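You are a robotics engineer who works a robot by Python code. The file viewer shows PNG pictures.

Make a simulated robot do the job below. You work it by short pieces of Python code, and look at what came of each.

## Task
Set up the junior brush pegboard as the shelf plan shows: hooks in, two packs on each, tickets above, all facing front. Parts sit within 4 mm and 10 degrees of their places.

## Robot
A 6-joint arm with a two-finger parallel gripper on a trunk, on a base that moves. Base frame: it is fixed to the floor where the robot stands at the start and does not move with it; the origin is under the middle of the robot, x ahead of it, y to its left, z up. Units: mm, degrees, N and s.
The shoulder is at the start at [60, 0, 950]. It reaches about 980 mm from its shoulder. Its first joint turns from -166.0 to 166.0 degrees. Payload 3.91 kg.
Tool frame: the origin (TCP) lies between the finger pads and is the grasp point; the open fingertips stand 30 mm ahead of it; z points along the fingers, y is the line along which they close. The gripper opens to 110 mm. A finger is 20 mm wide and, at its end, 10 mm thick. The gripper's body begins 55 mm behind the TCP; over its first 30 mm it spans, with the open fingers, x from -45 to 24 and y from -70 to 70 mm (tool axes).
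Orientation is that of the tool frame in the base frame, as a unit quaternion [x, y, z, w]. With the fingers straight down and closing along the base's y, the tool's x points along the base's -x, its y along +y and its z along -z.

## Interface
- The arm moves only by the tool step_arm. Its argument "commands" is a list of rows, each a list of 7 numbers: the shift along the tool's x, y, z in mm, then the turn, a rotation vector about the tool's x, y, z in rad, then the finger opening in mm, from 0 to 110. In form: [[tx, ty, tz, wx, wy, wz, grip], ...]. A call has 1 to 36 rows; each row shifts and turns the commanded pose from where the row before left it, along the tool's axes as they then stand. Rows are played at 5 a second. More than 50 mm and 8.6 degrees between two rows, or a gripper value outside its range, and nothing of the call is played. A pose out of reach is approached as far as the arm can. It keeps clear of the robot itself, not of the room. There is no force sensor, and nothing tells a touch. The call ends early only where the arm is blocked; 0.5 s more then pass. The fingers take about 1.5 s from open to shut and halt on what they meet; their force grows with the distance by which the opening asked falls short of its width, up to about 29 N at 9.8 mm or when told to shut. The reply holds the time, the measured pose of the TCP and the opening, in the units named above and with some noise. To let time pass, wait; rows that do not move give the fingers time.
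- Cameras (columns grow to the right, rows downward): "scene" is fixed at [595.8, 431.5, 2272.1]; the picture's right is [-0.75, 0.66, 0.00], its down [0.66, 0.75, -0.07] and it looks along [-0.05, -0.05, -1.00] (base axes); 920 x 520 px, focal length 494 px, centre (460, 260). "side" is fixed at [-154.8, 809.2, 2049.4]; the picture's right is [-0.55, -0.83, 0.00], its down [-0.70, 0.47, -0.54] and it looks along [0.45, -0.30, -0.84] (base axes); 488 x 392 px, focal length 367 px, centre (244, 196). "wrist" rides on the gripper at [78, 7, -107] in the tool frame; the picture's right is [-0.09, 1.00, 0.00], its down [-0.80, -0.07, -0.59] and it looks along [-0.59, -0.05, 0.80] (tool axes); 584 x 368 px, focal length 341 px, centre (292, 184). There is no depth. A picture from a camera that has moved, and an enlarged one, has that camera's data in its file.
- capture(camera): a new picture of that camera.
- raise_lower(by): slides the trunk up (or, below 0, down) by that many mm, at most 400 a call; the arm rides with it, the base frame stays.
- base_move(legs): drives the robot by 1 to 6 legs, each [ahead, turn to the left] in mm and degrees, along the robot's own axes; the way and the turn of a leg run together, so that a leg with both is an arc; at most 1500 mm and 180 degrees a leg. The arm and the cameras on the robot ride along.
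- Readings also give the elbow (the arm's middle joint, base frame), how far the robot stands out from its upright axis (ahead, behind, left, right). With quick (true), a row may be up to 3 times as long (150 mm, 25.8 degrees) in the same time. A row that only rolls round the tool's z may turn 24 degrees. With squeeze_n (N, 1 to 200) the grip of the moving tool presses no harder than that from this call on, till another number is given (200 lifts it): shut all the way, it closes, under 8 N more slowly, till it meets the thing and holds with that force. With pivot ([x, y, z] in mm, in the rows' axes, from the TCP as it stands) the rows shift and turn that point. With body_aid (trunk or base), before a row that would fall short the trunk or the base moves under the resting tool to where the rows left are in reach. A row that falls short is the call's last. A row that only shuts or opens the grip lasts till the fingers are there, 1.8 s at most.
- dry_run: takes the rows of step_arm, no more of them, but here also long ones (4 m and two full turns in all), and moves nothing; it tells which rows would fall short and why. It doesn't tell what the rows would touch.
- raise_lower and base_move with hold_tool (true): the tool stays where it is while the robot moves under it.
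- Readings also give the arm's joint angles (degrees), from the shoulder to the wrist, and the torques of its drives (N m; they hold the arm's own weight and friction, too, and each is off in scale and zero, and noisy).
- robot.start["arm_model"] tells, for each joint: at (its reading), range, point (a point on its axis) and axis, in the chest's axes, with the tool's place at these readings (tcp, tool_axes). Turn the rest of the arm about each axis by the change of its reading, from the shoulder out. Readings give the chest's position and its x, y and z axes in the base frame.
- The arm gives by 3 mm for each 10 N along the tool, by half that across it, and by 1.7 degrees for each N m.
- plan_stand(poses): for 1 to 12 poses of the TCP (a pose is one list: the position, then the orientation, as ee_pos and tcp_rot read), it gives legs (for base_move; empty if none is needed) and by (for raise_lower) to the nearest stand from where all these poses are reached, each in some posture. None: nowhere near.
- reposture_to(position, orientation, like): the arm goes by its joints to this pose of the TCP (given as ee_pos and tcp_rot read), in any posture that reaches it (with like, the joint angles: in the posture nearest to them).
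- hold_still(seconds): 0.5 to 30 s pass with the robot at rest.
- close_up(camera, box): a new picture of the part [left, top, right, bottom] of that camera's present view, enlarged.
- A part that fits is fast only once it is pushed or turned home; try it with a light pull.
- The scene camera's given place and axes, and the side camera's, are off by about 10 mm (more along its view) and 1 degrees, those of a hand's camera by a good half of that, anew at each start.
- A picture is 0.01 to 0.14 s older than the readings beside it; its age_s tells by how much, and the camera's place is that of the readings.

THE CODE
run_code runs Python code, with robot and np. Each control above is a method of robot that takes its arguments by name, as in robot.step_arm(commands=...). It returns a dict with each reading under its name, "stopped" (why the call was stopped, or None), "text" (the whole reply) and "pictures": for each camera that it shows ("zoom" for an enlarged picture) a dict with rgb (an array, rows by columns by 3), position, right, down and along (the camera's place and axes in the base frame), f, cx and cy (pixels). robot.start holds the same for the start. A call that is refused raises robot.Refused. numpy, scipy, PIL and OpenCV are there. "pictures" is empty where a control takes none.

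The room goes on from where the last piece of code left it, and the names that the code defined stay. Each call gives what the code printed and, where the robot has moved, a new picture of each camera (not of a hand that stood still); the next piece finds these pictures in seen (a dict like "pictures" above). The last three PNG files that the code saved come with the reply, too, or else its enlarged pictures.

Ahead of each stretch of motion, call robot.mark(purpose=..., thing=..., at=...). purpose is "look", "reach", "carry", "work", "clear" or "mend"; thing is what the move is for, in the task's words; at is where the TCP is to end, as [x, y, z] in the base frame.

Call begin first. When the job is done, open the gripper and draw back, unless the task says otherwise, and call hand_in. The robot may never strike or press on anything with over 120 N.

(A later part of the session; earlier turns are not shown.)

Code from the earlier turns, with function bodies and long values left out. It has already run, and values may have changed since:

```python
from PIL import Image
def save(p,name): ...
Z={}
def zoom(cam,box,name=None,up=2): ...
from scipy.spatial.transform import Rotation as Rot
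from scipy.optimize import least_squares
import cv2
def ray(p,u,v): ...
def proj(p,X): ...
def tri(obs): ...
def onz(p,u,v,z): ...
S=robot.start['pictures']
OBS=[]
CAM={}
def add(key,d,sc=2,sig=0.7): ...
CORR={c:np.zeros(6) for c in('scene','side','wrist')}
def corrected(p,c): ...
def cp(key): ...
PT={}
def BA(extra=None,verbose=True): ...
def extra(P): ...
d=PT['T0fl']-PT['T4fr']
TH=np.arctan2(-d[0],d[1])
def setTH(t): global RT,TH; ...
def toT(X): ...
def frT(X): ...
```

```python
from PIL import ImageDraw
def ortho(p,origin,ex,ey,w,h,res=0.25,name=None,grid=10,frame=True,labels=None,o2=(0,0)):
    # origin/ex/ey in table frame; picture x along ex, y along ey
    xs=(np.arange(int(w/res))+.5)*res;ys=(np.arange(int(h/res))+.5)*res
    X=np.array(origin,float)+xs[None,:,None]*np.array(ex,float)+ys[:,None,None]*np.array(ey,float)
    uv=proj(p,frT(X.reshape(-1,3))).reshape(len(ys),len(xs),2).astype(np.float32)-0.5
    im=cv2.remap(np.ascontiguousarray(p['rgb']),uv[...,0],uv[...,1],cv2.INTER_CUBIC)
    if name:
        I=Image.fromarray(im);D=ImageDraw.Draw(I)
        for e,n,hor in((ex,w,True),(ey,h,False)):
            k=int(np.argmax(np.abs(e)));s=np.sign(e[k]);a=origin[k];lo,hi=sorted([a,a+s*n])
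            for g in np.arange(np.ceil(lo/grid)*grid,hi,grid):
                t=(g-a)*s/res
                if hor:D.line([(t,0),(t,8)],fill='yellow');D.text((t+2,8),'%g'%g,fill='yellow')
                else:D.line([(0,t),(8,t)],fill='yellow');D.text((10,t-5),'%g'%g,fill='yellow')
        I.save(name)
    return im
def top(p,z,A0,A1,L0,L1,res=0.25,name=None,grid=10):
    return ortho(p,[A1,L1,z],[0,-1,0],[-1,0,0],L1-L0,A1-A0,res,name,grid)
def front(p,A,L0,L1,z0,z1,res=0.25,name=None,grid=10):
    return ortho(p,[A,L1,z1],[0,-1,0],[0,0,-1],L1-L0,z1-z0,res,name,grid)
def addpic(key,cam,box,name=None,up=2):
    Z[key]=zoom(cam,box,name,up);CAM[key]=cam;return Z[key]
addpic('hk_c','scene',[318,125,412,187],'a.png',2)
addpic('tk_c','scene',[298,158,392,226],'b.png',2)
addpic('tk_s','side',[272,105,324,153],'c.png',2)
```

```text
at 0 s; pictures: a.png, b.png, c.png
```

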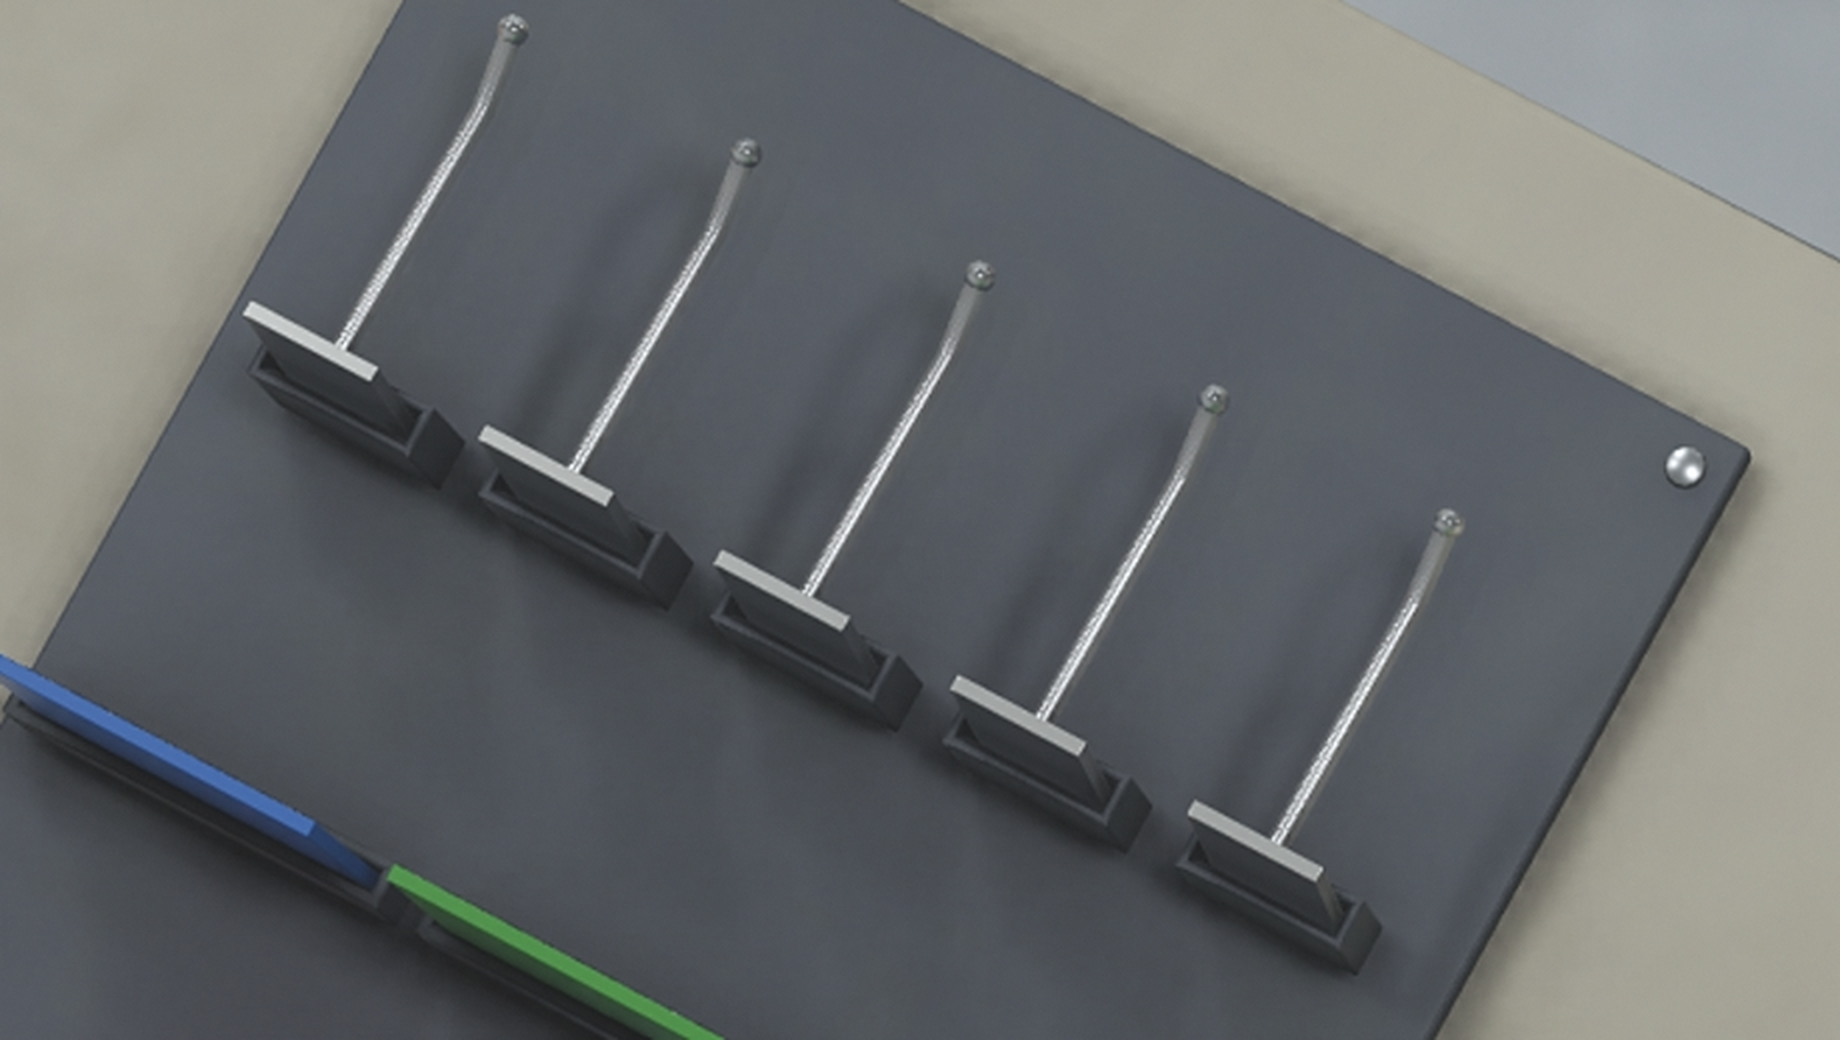

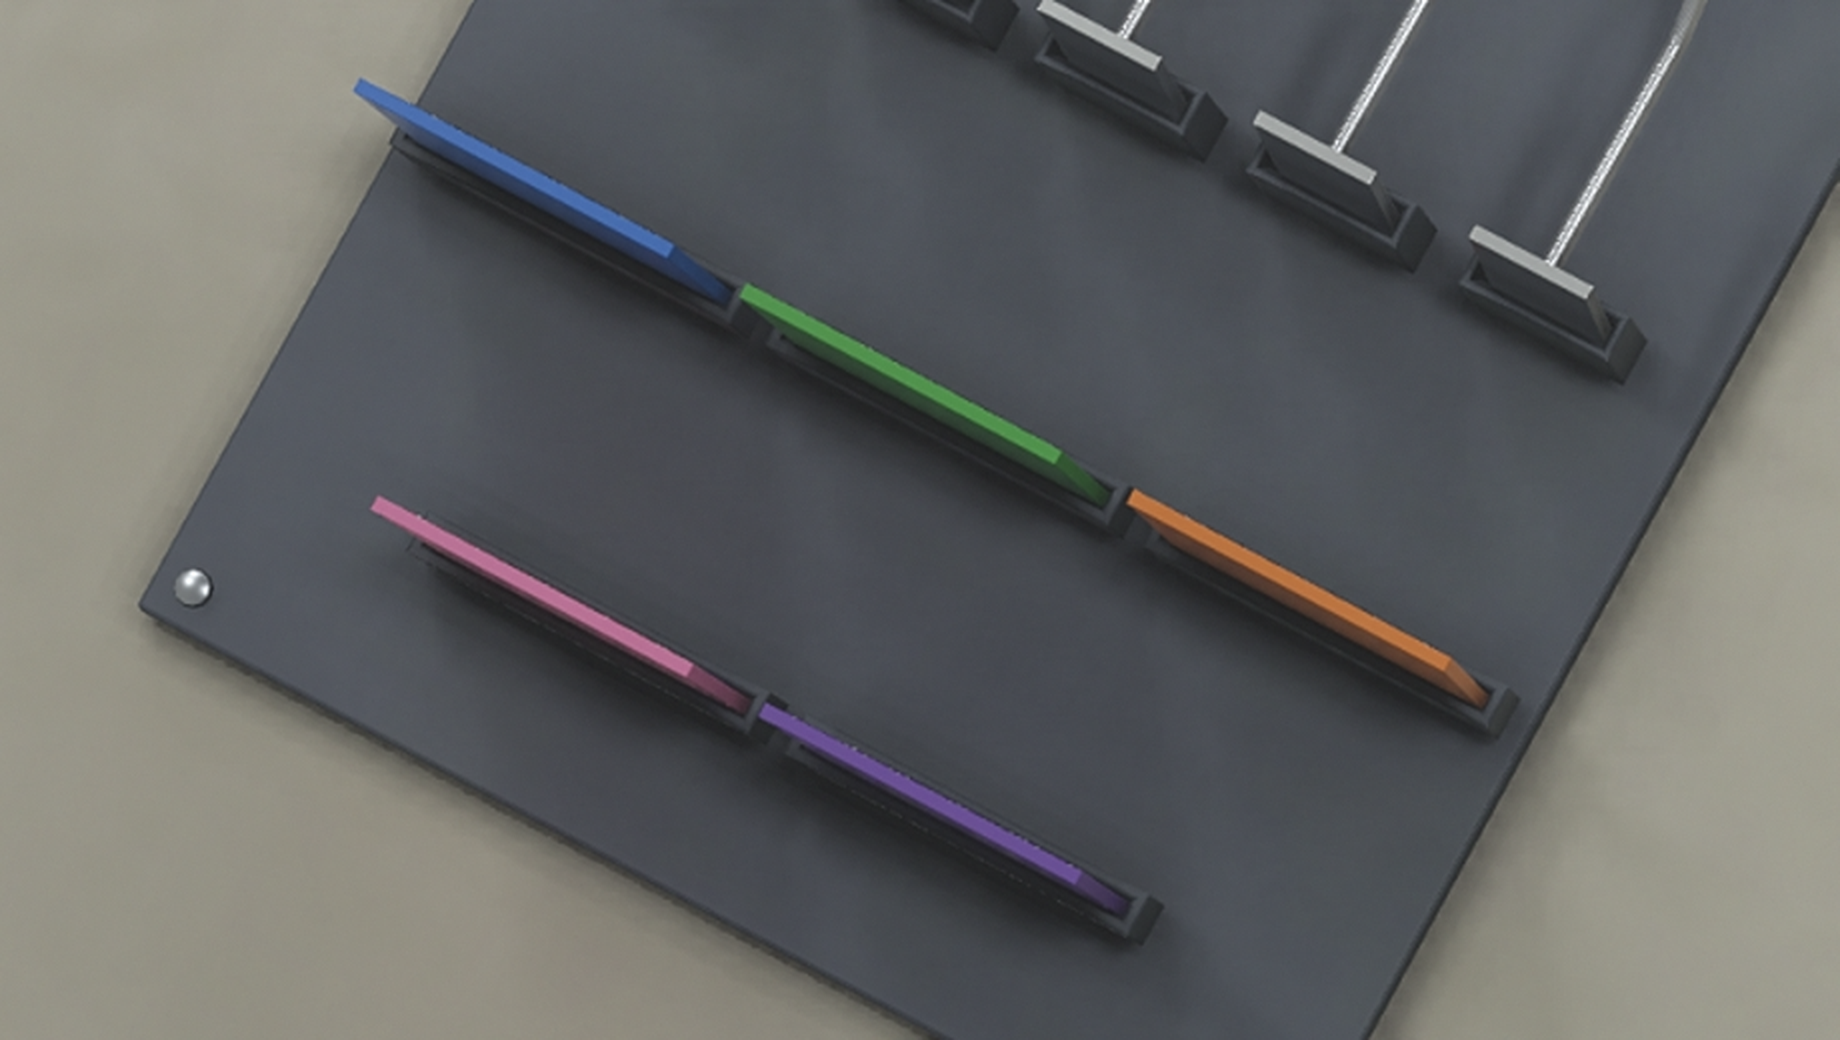

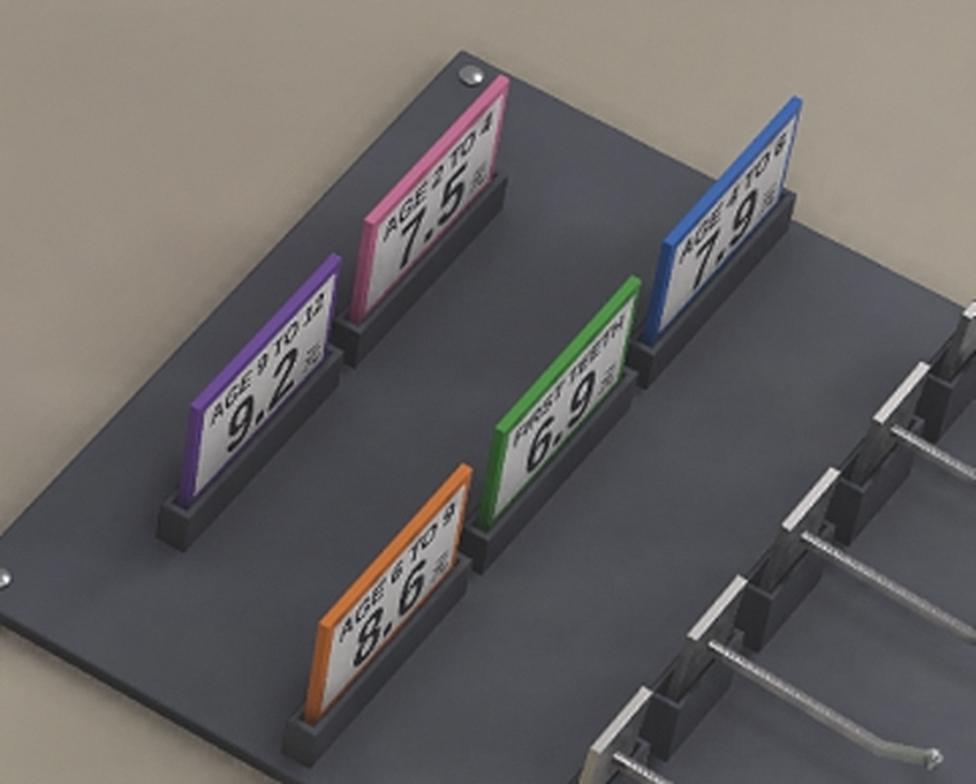

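```python
add('hk_c',dict(t0=(512,30),t1=(745,153),t2=(980,275),t3=(1213,399),t4=(1448,523),m2=(1685,466),
 k0fr=(251,301),k0fl=(379,368),k1fr=(486,426),k1fl=(613,493),k2fr=(721,550),k2fl=(850,617),k3fr=(958,675),k3fl=(1086,742),k4fr=(1195,801),k4fl=(1323,868)),2,1.0)
add('hooks_s',dict(k0fr=(562,53),k0fl=(515,108),k1fr=(474,155),k1fl=(424,211),k2fr=(383,260),k2fl=(333,319),k3fr=(292,369),k3fl=(240,428),k4fr=(197,480),k4fl=(143,541)))
add('tk_c',dict(m4=(192,587),Bfr=(361,78),Bfl=(675,245),Gfr=(747,284),Gfl=(1062,451),Ofr=(1134,490),Ofl=(1451,658),Kfr=(378,495),Kfl=(694,664),Vfr=(766,703),Vfl=(1082,872)),2,1.0)
add('tk_s',dict(m4=(471,75),Bfr=(803,100),Bfl=(671,247),Gfr=(642,280),Gfl=(503,431),Ofr=(473,468),Ofl=(328,627),Kfr=(510,79),Kfl=(373,224),Vfr=(342,259),Vfl=(199,409)))
BA(extra)
for n in sorted(PT):
    if n[0] in 'kBGOKVtm':print(n,toT(PT[n]))
def T3(*obs,sc=2):
    X,r=tri([(cp(k),u/sc,v/sc) for k,u,v in obs]);return toT(X),r
print('bend',T3(('hk_c',1415,600),('hooks_s',335,650)))
print('root',T3(('hk_c',1277,843),('hooks_s',163,545)))
print('holder top front left',T3(('hk_c',1362,901),('hooks_s',126,608)))
print('holder bottom front left',T3(('hk_c',1382,927),('hooks_s',117,659)))
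print('holder top back left',T3(('hk_c',1338,946),('hooks_s',95,592)))
print('tk holder top fl',T3(('tk_c',1505,688),('tk_s',310,731)))
print('tk holder bottom fl',T3(('tk_c',1519,700),('tk_s',306,763)))
print('board top', T3(('board_c1',327,254),('board',2*364,2*20)))
print('brush end', T3(('tray_c',1346,588),('tray_s3',677,408)))
print('tray corner', T3(('tray_c',1577,627),('tray_s3',528,748)),T3(('tray_c',457,39),('tray_s1',882,315)),T3(('tray_c',261,402),('tray_s1',449,56)),T3(('tray_c',1386,1002),('tray_s3',50,335)))
top(cp('tray_c'),784,410,650,30,790,0.5,'a.png',20)
front(cp('board'),803,-60,530,780,1300,0.6,'b.png',20)
addpic('pk_c','scene',[595,265,655,340],'c.png',2)
```

```text
cost 33.55163468304885 {'scene': array([ 3.76,  3.4 , -4.69, -0.9 , -0.44,  0.34]), 'side': array([ 0.95, -0.55, 14.21, -0.08, -0.18, -0.68]), 'wrist': array([-0.99,  0.14, -1.5 , -0.08, -0.17,  0.09])}
res ('P0fr', 'board_s1') [ 2.23 -0.82]
Bfl [ 601.21 -304.1   833.44]
Bfr [ 601.12 -373.65  833.92]
Gfl [ 601.33 -218.18  834.77]
Gfr [ 601.11 -288.15  833.89]
Kfl [ 670.84 -261.27  834.05]
Kfr [ 670.76 -331.28  833.71]
Ofl [ 601.26 -132.73  834.55]
Ofr [ 601.15 -202.69  833.94]
Vfl [ 670.94 -175.75  834.29]
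Vfr [ 670.82 -245.63  833.41]
k0fl [ 523.9  -335.84  827.78]
k0fr [ 523.98 -361.93  827.42]
k1fl [ 524.29 -287.97  828.12]
k1fr [ 524.1  -313.99  827.76]
k2fl [ 524.08 -240.14  827.88]
k2fr [ 524.21 -266.19  827.92]
k3fl [ 524.06 -192.42  828.08]
k3fr [ 523.98 -218.45  827.64]
k4fl [ 524.18 -144.57  827.89]
k4fr [ 524.05 -170.55  827.68]
m1 [ 422.13 -373.72  782.78]
m2 [ 421.92 -132.59  782.8 ]
m3 [ 703.24 -133.15  782.76]
m4 [ 703.07 -373.96  782.79]
t0 [ 457.27 -348.98  815.52]
t1 [ 457.33 -301.15  815.71]
t2 [ 457.06 -253.31  816.11]
t3 [ 457.12 -205.74  815.52]
t4 [ 457.33 -157.67  816.04]
bend (array([ 471.06, -157.95,  809.38]), [0.25, 0.25])
root (array([ 522.89, -156.61,  815.64]), [0.63, 0.63])
holder top front left (array([ 523.23, -141.14,  804.36]), [0.24, 0.24])
holder bottom front left (array([ 522.79, -140.83,  783.32]), [0.11, 0.11])
holder top back left (array([ 532.53, -140.97,  804.26]), [0.39, 0.39])
tk holder top fl (array([ 599.13, -128.75,  797.75]), [0.48, 0.48])
tk holder bottom fl (array([ 598.79, -128.17,  785.13]), [0.22, 0.22])
board top (array([ 795.3 ,  -45.22, 1254.93]), [4.73, 4.73])
brush end (array([449.92, 646.33, 784.6 ]), [1.18, 1.18])
tray corner (array([409.85, 770.87, 801.04]), [0.93, 0.93]) (array([410.04,  28.39, 798.31]), [0.39, 0.39]) (array([656.  ,  28.14, 797.84]), [0.5, 0.5]) (array([656.15, 771.92, 798.59]), [0.87, 0.87])
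at 0 s; pictures: a.png, b.png, c.png
```

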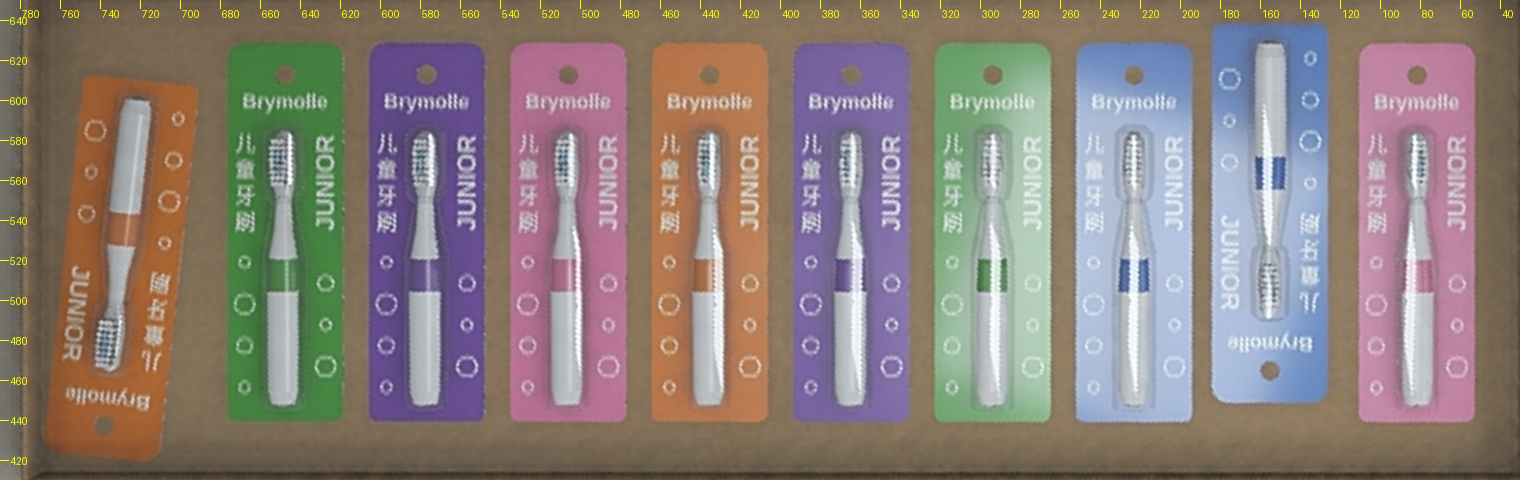

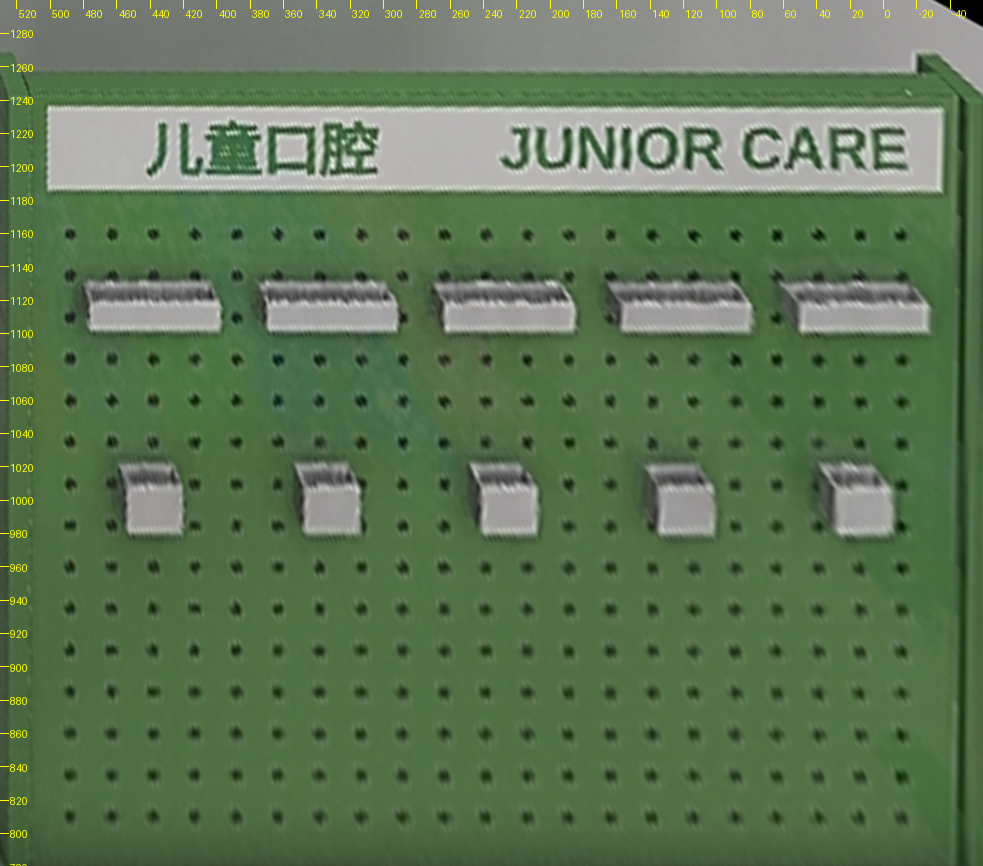

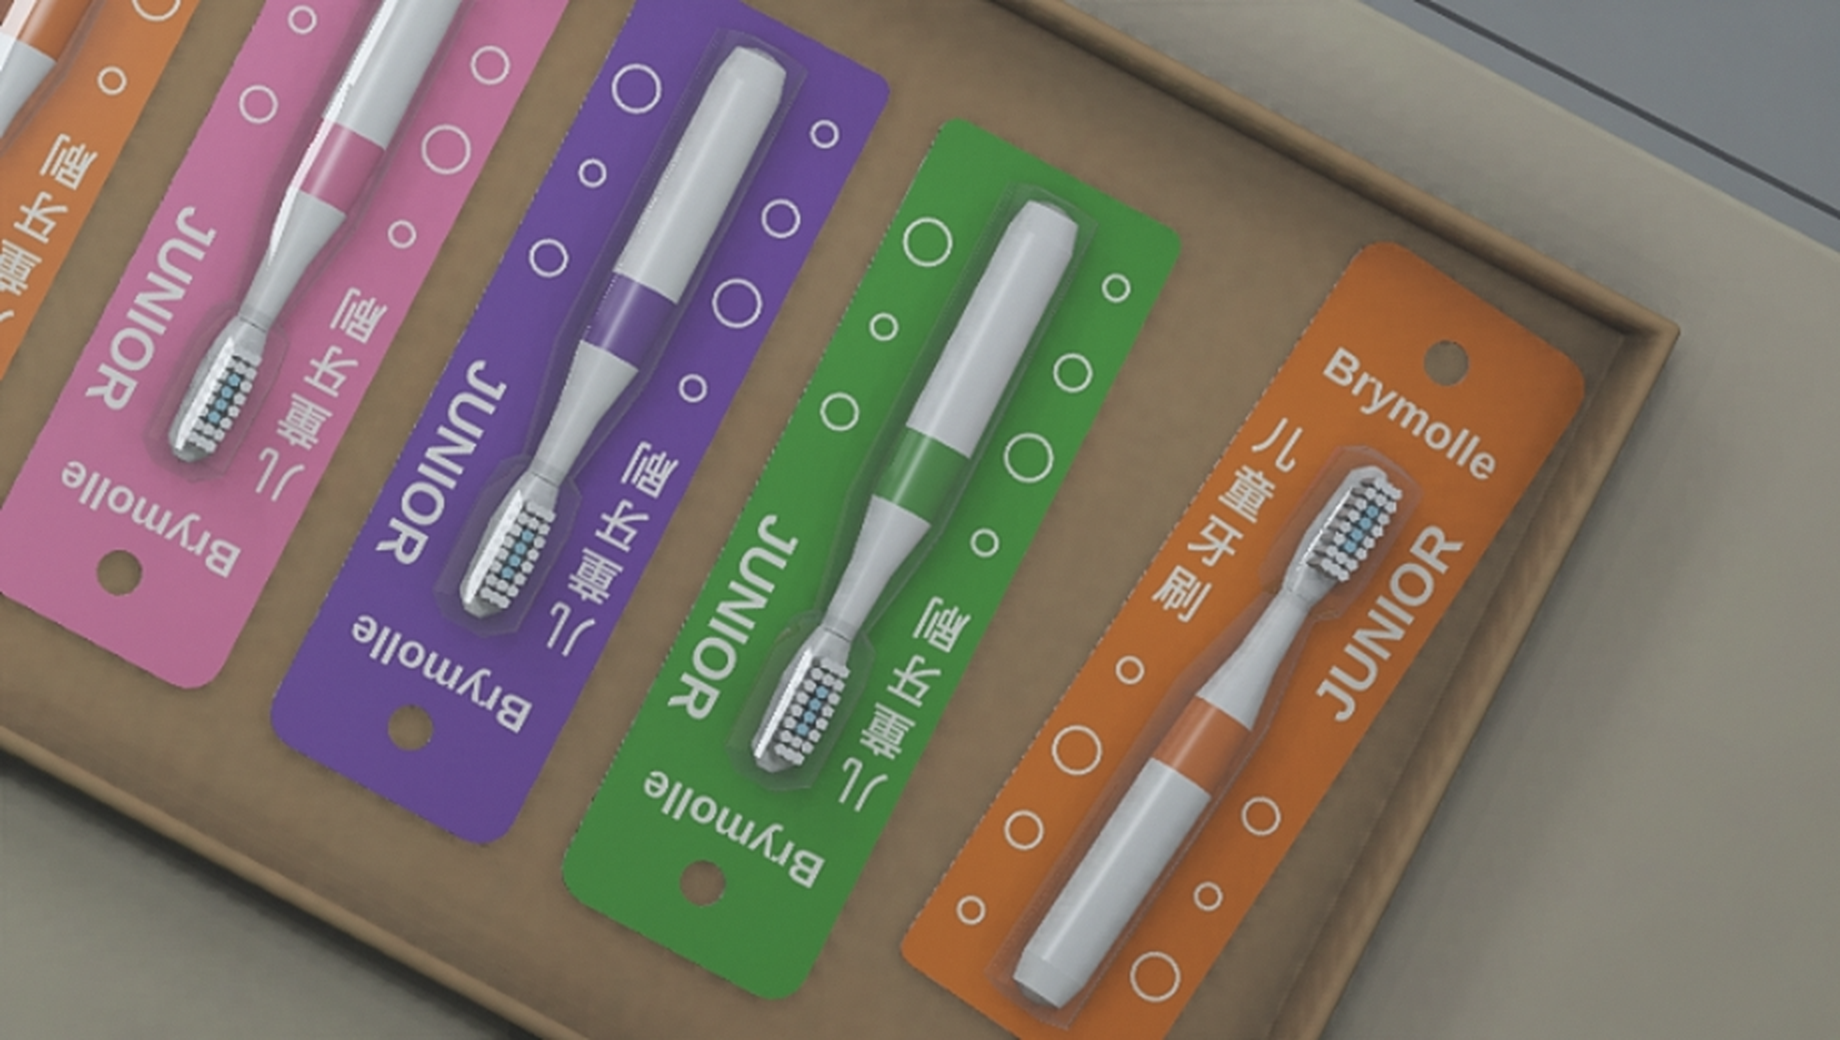

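```python
def sidev(p,L,A0,A1,z0,z1,res=0.1,name=None,grid=5):
    return ortho(p,[A0,L,z1],[1,0,0],[0,0,-1],A1-A0,z1-z0,res,name,grid)
addpic('hk_s4','side',[296,140,326,164])
sidev(cp('hk_s4'),toT(PT['t4'])[1],445,545,775,850,0.1,'a.png')
addpic('pk_c2','scene',[432,310,482,342],'b.png',2)
addpic('pk_s0','side',[140,176,164,198],'c.png',2)
```

```text
at 0 s; pictures: a.png, b.png, c.png
```

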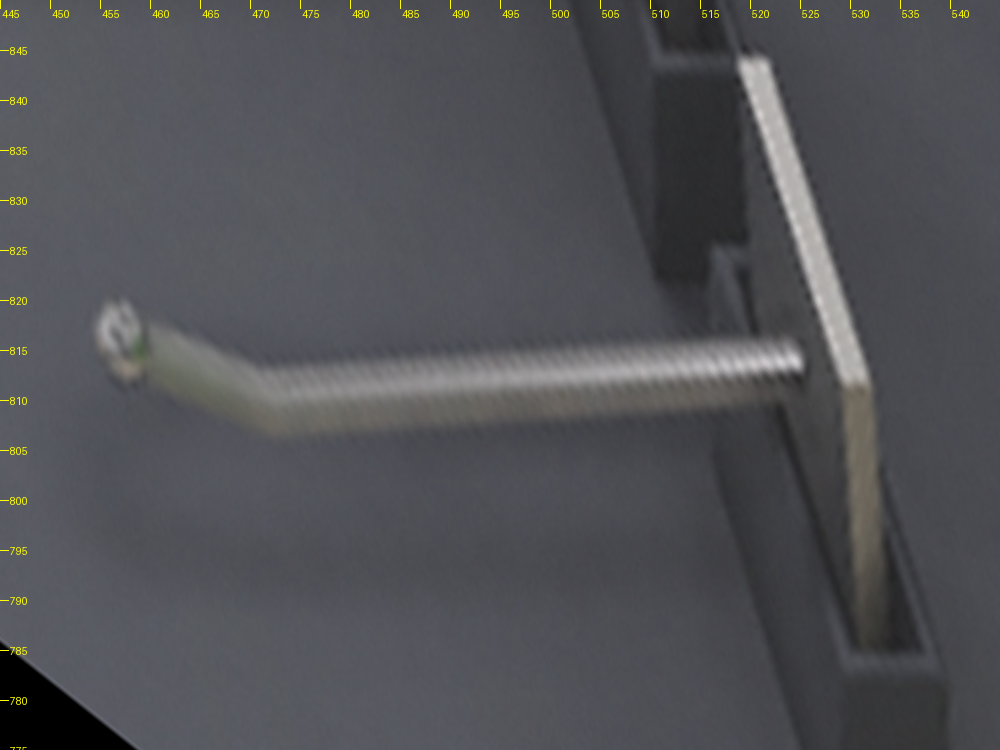

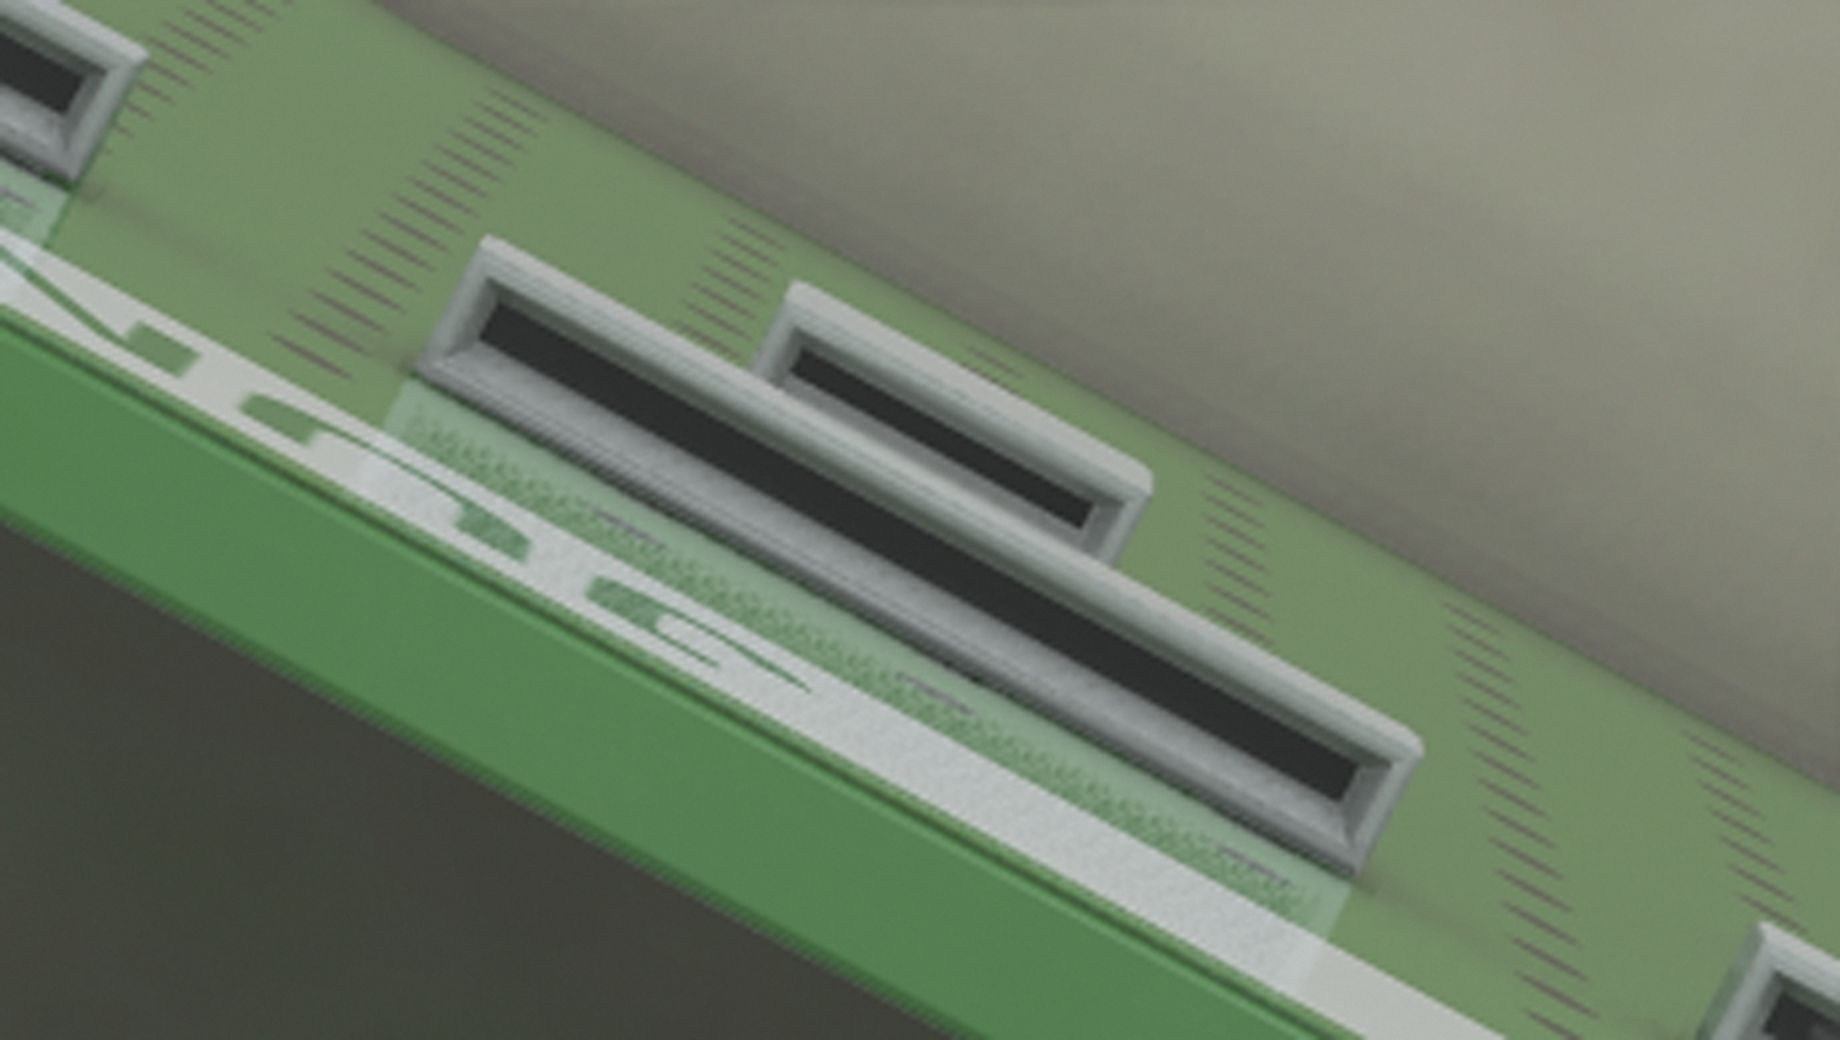

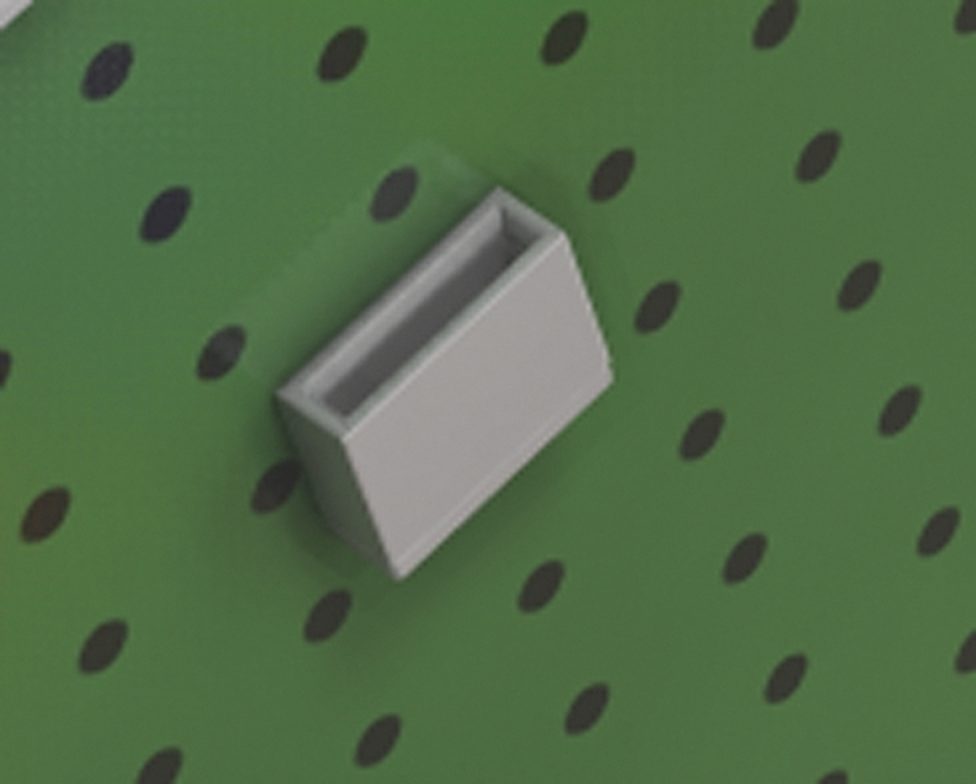

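```python
zP=np.mean([PT[n][2] for n in PT if n[0]=='P']);zT=np.mean([PT[n][2] for n in PT if n[0]=='T']);print(zP,zT)
top(cp('pk_c2'),zT,783,812,188,280,0.06,'a.png',2)
top(cp('pk_c2'),zP,783,812,210,260,0.05,'b.png',2)
top(cp('pk_s0'),zP,783,812,418,468,0.05,'c.png',2)
print(toT(PT['P0fl']),toT(PT['P2fl']))
for uv in [(400,581),(612,379),(344,440),(567,236)]:
    o,d=ray(cp('pk_s0'),uv[0]/2,uv[1]/2);o=toT(o);d=toT(d);print(o+d*(toT(PT['P0fl'])[0]-o[0])/d[0])
```

```text
1025.250383490539 1133.641265107298
[ 791.7   459.21 1025.3 ] [ 791.14  250.35 1025.26]
[791.7  459.41 997.87]
[791.7  427.65 998.25]
[ 791.7   459.45 1024.74]
[ 791.7   426.98 1024.27]
at 0 s; pictures: a.png, b.png, c.png
```

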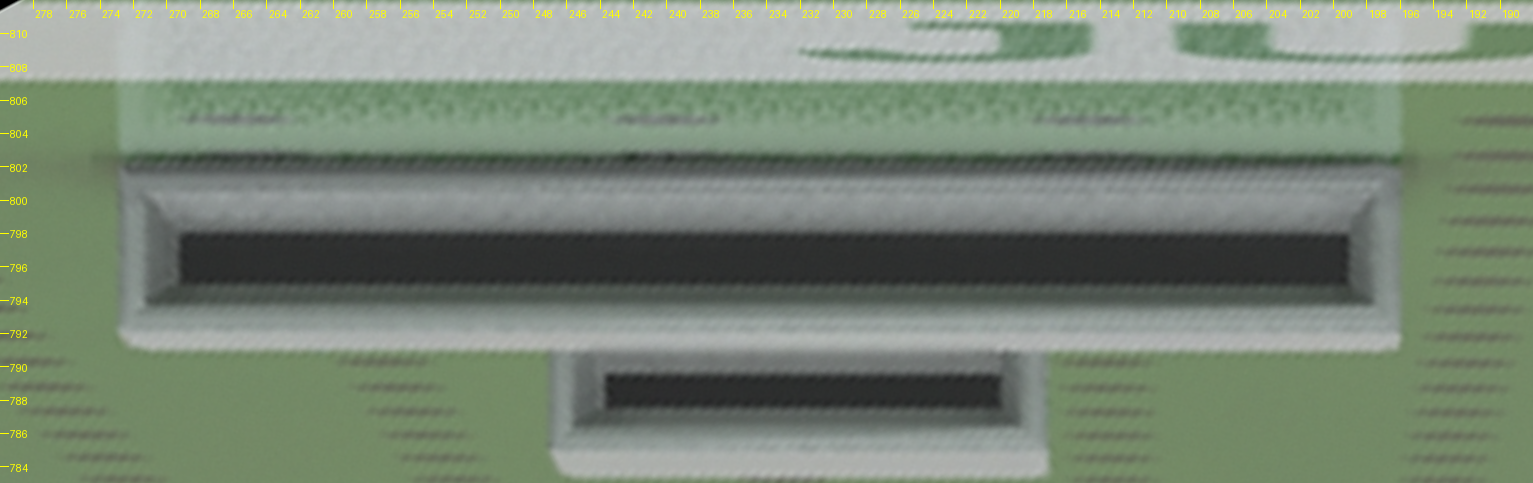

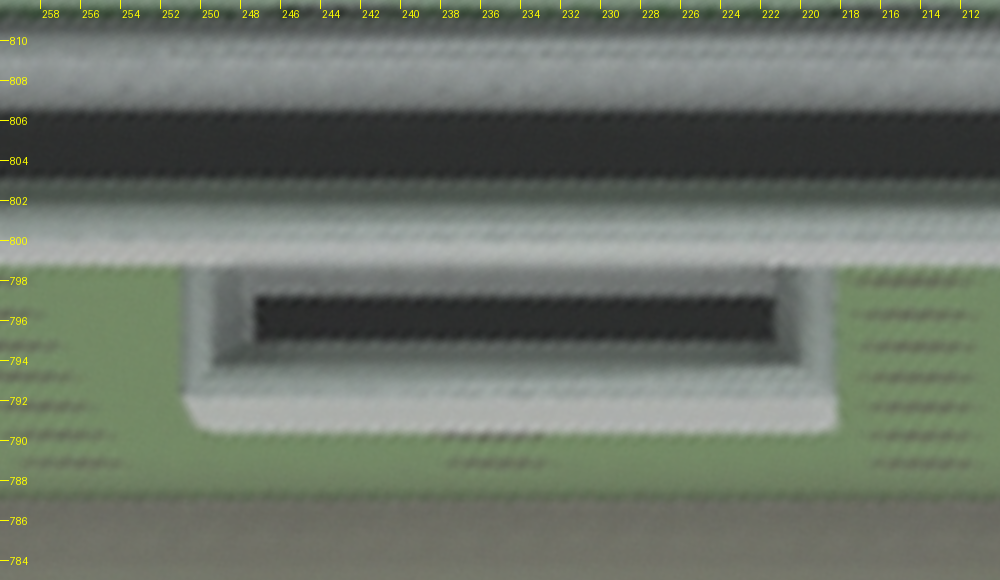

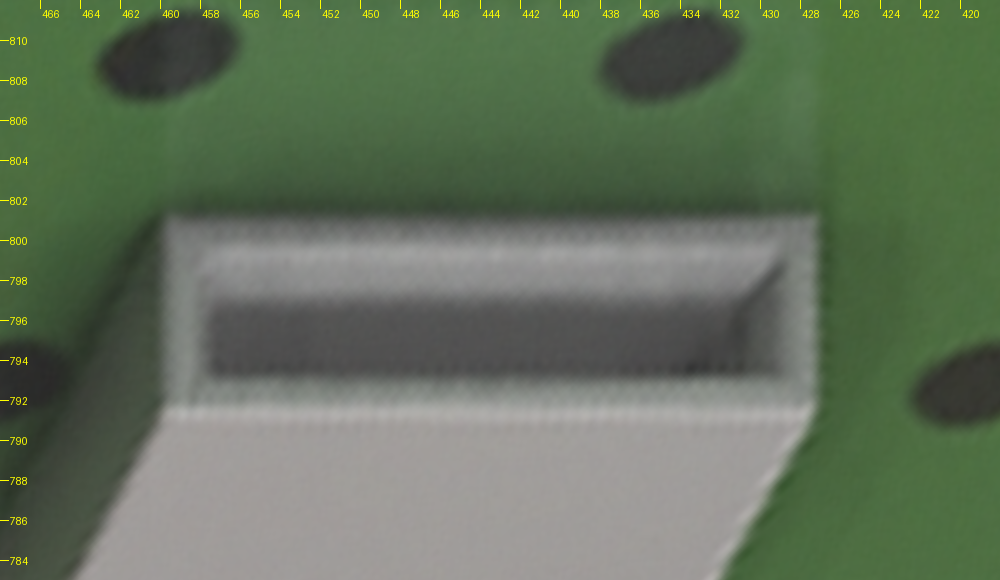

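```python
AM=robot.start['arm_model'];JI=[0,1,3,4,5,6]
AX=np.array(AM['axis'])[JI];AX/=np.linalg.norm(AX,axis=1)[:,None];AP=np.array(AM['point'])[JI];Q0=np.array(AM['at'])[JI];RNG=np.array(AM['range'])[JI]
def fk(q):
    R=np.eye(3);t=np.zeros(3);pts=[]
    for a,p,d in zip(AX,AP,np.radians(q-Q0)):
        pts.append(R@p+t);Rj=Rot.from_rotvec(a*d).as_matrix();t=t+R@(p-Rj@p);R=R@Rj
    return R@np.array(AM['tcp'])+t,R@np.array(AM['tool_axes']).T,pts
def ori(p,yaw=0,roll=0):
    p,y=np.radians([p,yaw]);z=np.array([np.cos(p)*np.cos(y),np.cos(p)*np.sin(y),-np.sin(p)]);yy=np.array([-np.sin(y),np.cos(y),0])
    return np.stack([np.cross(yy,z),yy,z],1)@Rot.from_euler('z',roll,degrees=True).as_matrix()
def ik(P,R,q0):
    def f(q):
        p,r,_=fk(q);return np.r_[p-P,200*Rot.from_matrix(r.T@R).as_rotvec()]
    s=least_squares(f,q0,method='lm');return s.x,np.linalg.norm(s.fun)
def ikT(tip,R,stand,q0=None):
    # tip: fingertip in table frame; stand (A,L,z) facing the table
    P=np.array(tip,float)-30*R[:,2]-stand
    if q0 is None:
        W=P-205*R[:,2];q0=np.array([-np.degrees(np.arctan2(W[1],W[0]-60)),10,80,0,60,0.])
    return ik(P,R,q0)
print('edge',toT(onz(cp('mat_c'),600,72,779)),toT(onz(cp('tray_c'),850,308,779)))
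for st in ([70,240,700],[70,240,780]):
  print(st)
  for n,tip,R in [('hk0',[504,-349,805],ori(55)),('hk4',[504,-157,805],ori(55)),('P0',[775,443,1060],ori(55)),('P2',[775,235,1060],ori(55)),
     ('h0',[505,82,786],ori(105)),('h3',[505,294,786],ori(105)),('h8',[505,647,786],ori(105)),('h9',[545,728,786],ori(105,175)),('h1',[570,155,786],ori(105,180)),
     ('hang0',[776,443,925],ori(15)),('hang2',[776,235,925],ori(15)),('pre2',[700,235,925],ori(15)),('pre1',[700,339,925],ori(15)),
     ('tB',[603,-339,822],ori(30)),('tK',[673,-296,822],ori(30)),('T0',[799,443,1180],ori(30)),('T2',[799,235,1180],ori(30))]:
    q,e=ikT(tip,R,np.array(st));print(n,q.round(0),round(e,1))
```

```text
edge [ 369.12 -224.49  779.  ] [365.92 841.29 779.  ]
[70, 240, 700]
hk0 [ 68.  36.  61.  34.  72. -75.] 0.0
hk4 [ 59.   9. 101.  36.  56. -76.] 0.0
P0 [-22.  39.  11. -12.  95.  17.] 3.7
P2 [ 1. 24. 38.  0. 82. -1.] 0.0
h0 [ 20.   9.  99.  -5.  86. -19.] 0.0
h3 [ -7.   6. 103.   2.  86.   7.] 0.0
h8 [-43.  29.  70.  10.  92.  42.] 0.0
h9 [ -54.   31.   67.  -13.   75. -118.] 0.0
h1 [ 13.  -2. 111.   4.  56. 166.] 0.0
hang0 [-26.  10. 101.  79. -25. -71.] 0.0
hang2 [  1.   4. 109.  -5.  -8.   4.] 0.0
pre2 [  1.  -7. 121.  -5.  -9.   5.] 0.0
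pre1 [-16.  -5. 119.  62. -18. -57.] 0.0
tB [ 65.  37.  68.  64.  61. -91.] 0.0
tK [ 58.  36.  69.  64.  55. -88.] 0.0
T0 [-24.  35.  11. -21.  75.  17.] 7.3
T2 [ 1. 21. 35.  1. 64. -1.] 0.0
[70, 240, 780]
hk0 [ 68.  37.  71.  37.  63. -82.] 0.0
hk4 [ 59.  13. 108.  42.  47. -86.] 0.0
P0 [-22.  24.  52. -13.  71.  22.] 0.0
P2 [ 1. 17. 63.  0. 65. -1.] 0.0
h0 [ 20.  12. 107.  -5.  75. -18.] 0.0
h3 [ -7.   9. 111.   2.  74.   6.] 0.0
h8 [-43.  31.  80.  10.  81.  40.] 0.0
h9 [ -54.   32.   77.  -14.   64. -115.] 0.0
h1 [ 13.   3. 120.   5.  43. 164.] 0.0
hang0 [-26.  14. 109.  58. -30. -47.] 0.0
hang2 [  1.   8. 117.  -2. -21.   2.] 0.0
pre2 [  1.  -2. 129.  -2. -22.   2.] 0.0
pre1 [-16.   0. 127.  37. -26. -30.] 0.0
tB [  65.   40.   75.   69.   57. -102.] 0.0
tK [  58.   40.   76.   71.   51. -100.] 0.0
T0 [-24.  19.  52. -26.  53.  28.] 0.0
T2 [ 1. 12. 63.  1. 45. -1.] 0.0
at 0 s; pictures: none, as the robot has not moved
```

```python
Z['S0']=S['scene'];CAM['S0']='scene';Z['D0']=S['side'];CAM['D0']='side';Z['W0']=S['wrist'];CAM['W0']='wrist'
addpic('rb_c','scene',[415,0,625,195],'a.png',1);addpic('rb_s','side',[280,170,488,380],'b.png',2)
addpic('fg_w','wrist',[90,90,530,300],'c.png',2)
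for zz in (600,620,640,660):
  st=np.array([70,245,zz]);print(zz)
  for n,tip,R in [('h0',[505,82,786],ori(110)),('h3',[505,294,786],ori(110)),('h8',[505,647,786],ori(110)),('h8up',[505,647,830],ori(110)),('h9',[545,728,786],ori(110,175)),('h1',[570,155,786],ori(110,180)),
     ('hang0',[776,443,925],ori(20)),('hang2',[776,235,925],ori(20)),('pre2',[690,235,925],ori(20)),('pre1',[690,339,925],ori(20))]:
    q,e=ikT(tip,R,st);print('  ',n,q.round(0),round(e,1))
```

```text
600
   h0 [ 20.  11.  82.  -7. 106. -21.] 0.0
   h3 [ -6.   7.  87.   2. 106.   6.] 0.0
   h8 [-41.  32.  49.  14. 113.  45.] 0.0
   h8up [-41.  36.  36.  16. 122.  48.] 0.0
   h9 [ -56.   29.   54.  -17.   86. -120.] 0.0
   h1 [ 14.  -6. 101.   5.  66. 165.] 0.0
   hang0 [-25.   9.  85. -54.  29.  59.] 0.0
   hang2 [ 1.  2. 92.  5. 15. -5.] 0.0
   pre2 [  2. -10. 105.   6.  15.  -7.] 0.0
   pre1 [-15.  -8. 103. -44.  21.  48.] 0.0
620
   h0 [ 20.  11.  85.  -7. 103. -20.] 0.0
   h3 [ -6.   7.  90.   2. 103.   6.] 0.0
   h8 [-41.  32.  54.  14. 109.  44.] 0.0
   h8up [-41.  34.  43.  15. 118.  47.] 0.0
   h9 [ -56.   29.   59.  -17.   83. -119.] 0.0
   h1 [ 14.  -6. 104.   5.  62. 164.] 0.0
   hang0 [-25.   9.  88. -59.  28.  64.] 0.0
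   hang2 [ 1.  2. 96.  6. 12. -6.] 0.0
   pre2 [  2. -10. 108.   8.  12.  -8.] 0.0
   pre1 [-15.  -8. 106. -50.  19.  54.] 0.0
640
   h0 [ 20.  11.  88.  -7. 100. -20.] 0.0
   h3 [ -6.   7.  93.   2. 100.   6.] 0.0
   h8 [-41.  31.  58.  14. 106.  43.] 0.0
   h8up [-41.  33.  48.  14. 113.  45.] 0.0
   h9 [ -56.   28.   62.  -18.   80. -118.] 0.0
   h1 [ 14.  -5. 107.   6.  59. 164.] 0.0
   hang0 [-25.   9.  91. -64.  26.  70.] 0.0
   hang2 [ 1.  2. 98.  8.  9. -8.] 0.0
   pre2 [  2. -10. 111.  10.   9. -11.] 0.0
   pre1 [-15.  -8. 109. -58.  17.  62.] 0.0
660
   h0 [ 20.  11.  91.  -7.  97. -19.] 0.0
   h3 [-6.  7. 95.  2. 97.  6.] 0.0
   h8 [-41.  31.  62.  13. 102.  43.] 0.0
   h8up [-41.  32.  53.  14. 110.  44.] 0.0
   h9 [ -56.   28.   66.  -18.   77. -117.] 0.0
   h1 [ 14.  -5. 109.   6.  56. 164.] 0.0
   hang0 [-25.   9.  94. -70.  25.  77.] 0.0
   hang2 [  1.   3. 101.  12.   6. -12.] 0.0
   pre2 [  2.  -9. 114.  16.   6. -16.] 0.0
   pre1 [-16.  -8. 112. -67.  16.  72.] 0.0
at 0 s; pictures: a.png, b.png, c.png
```

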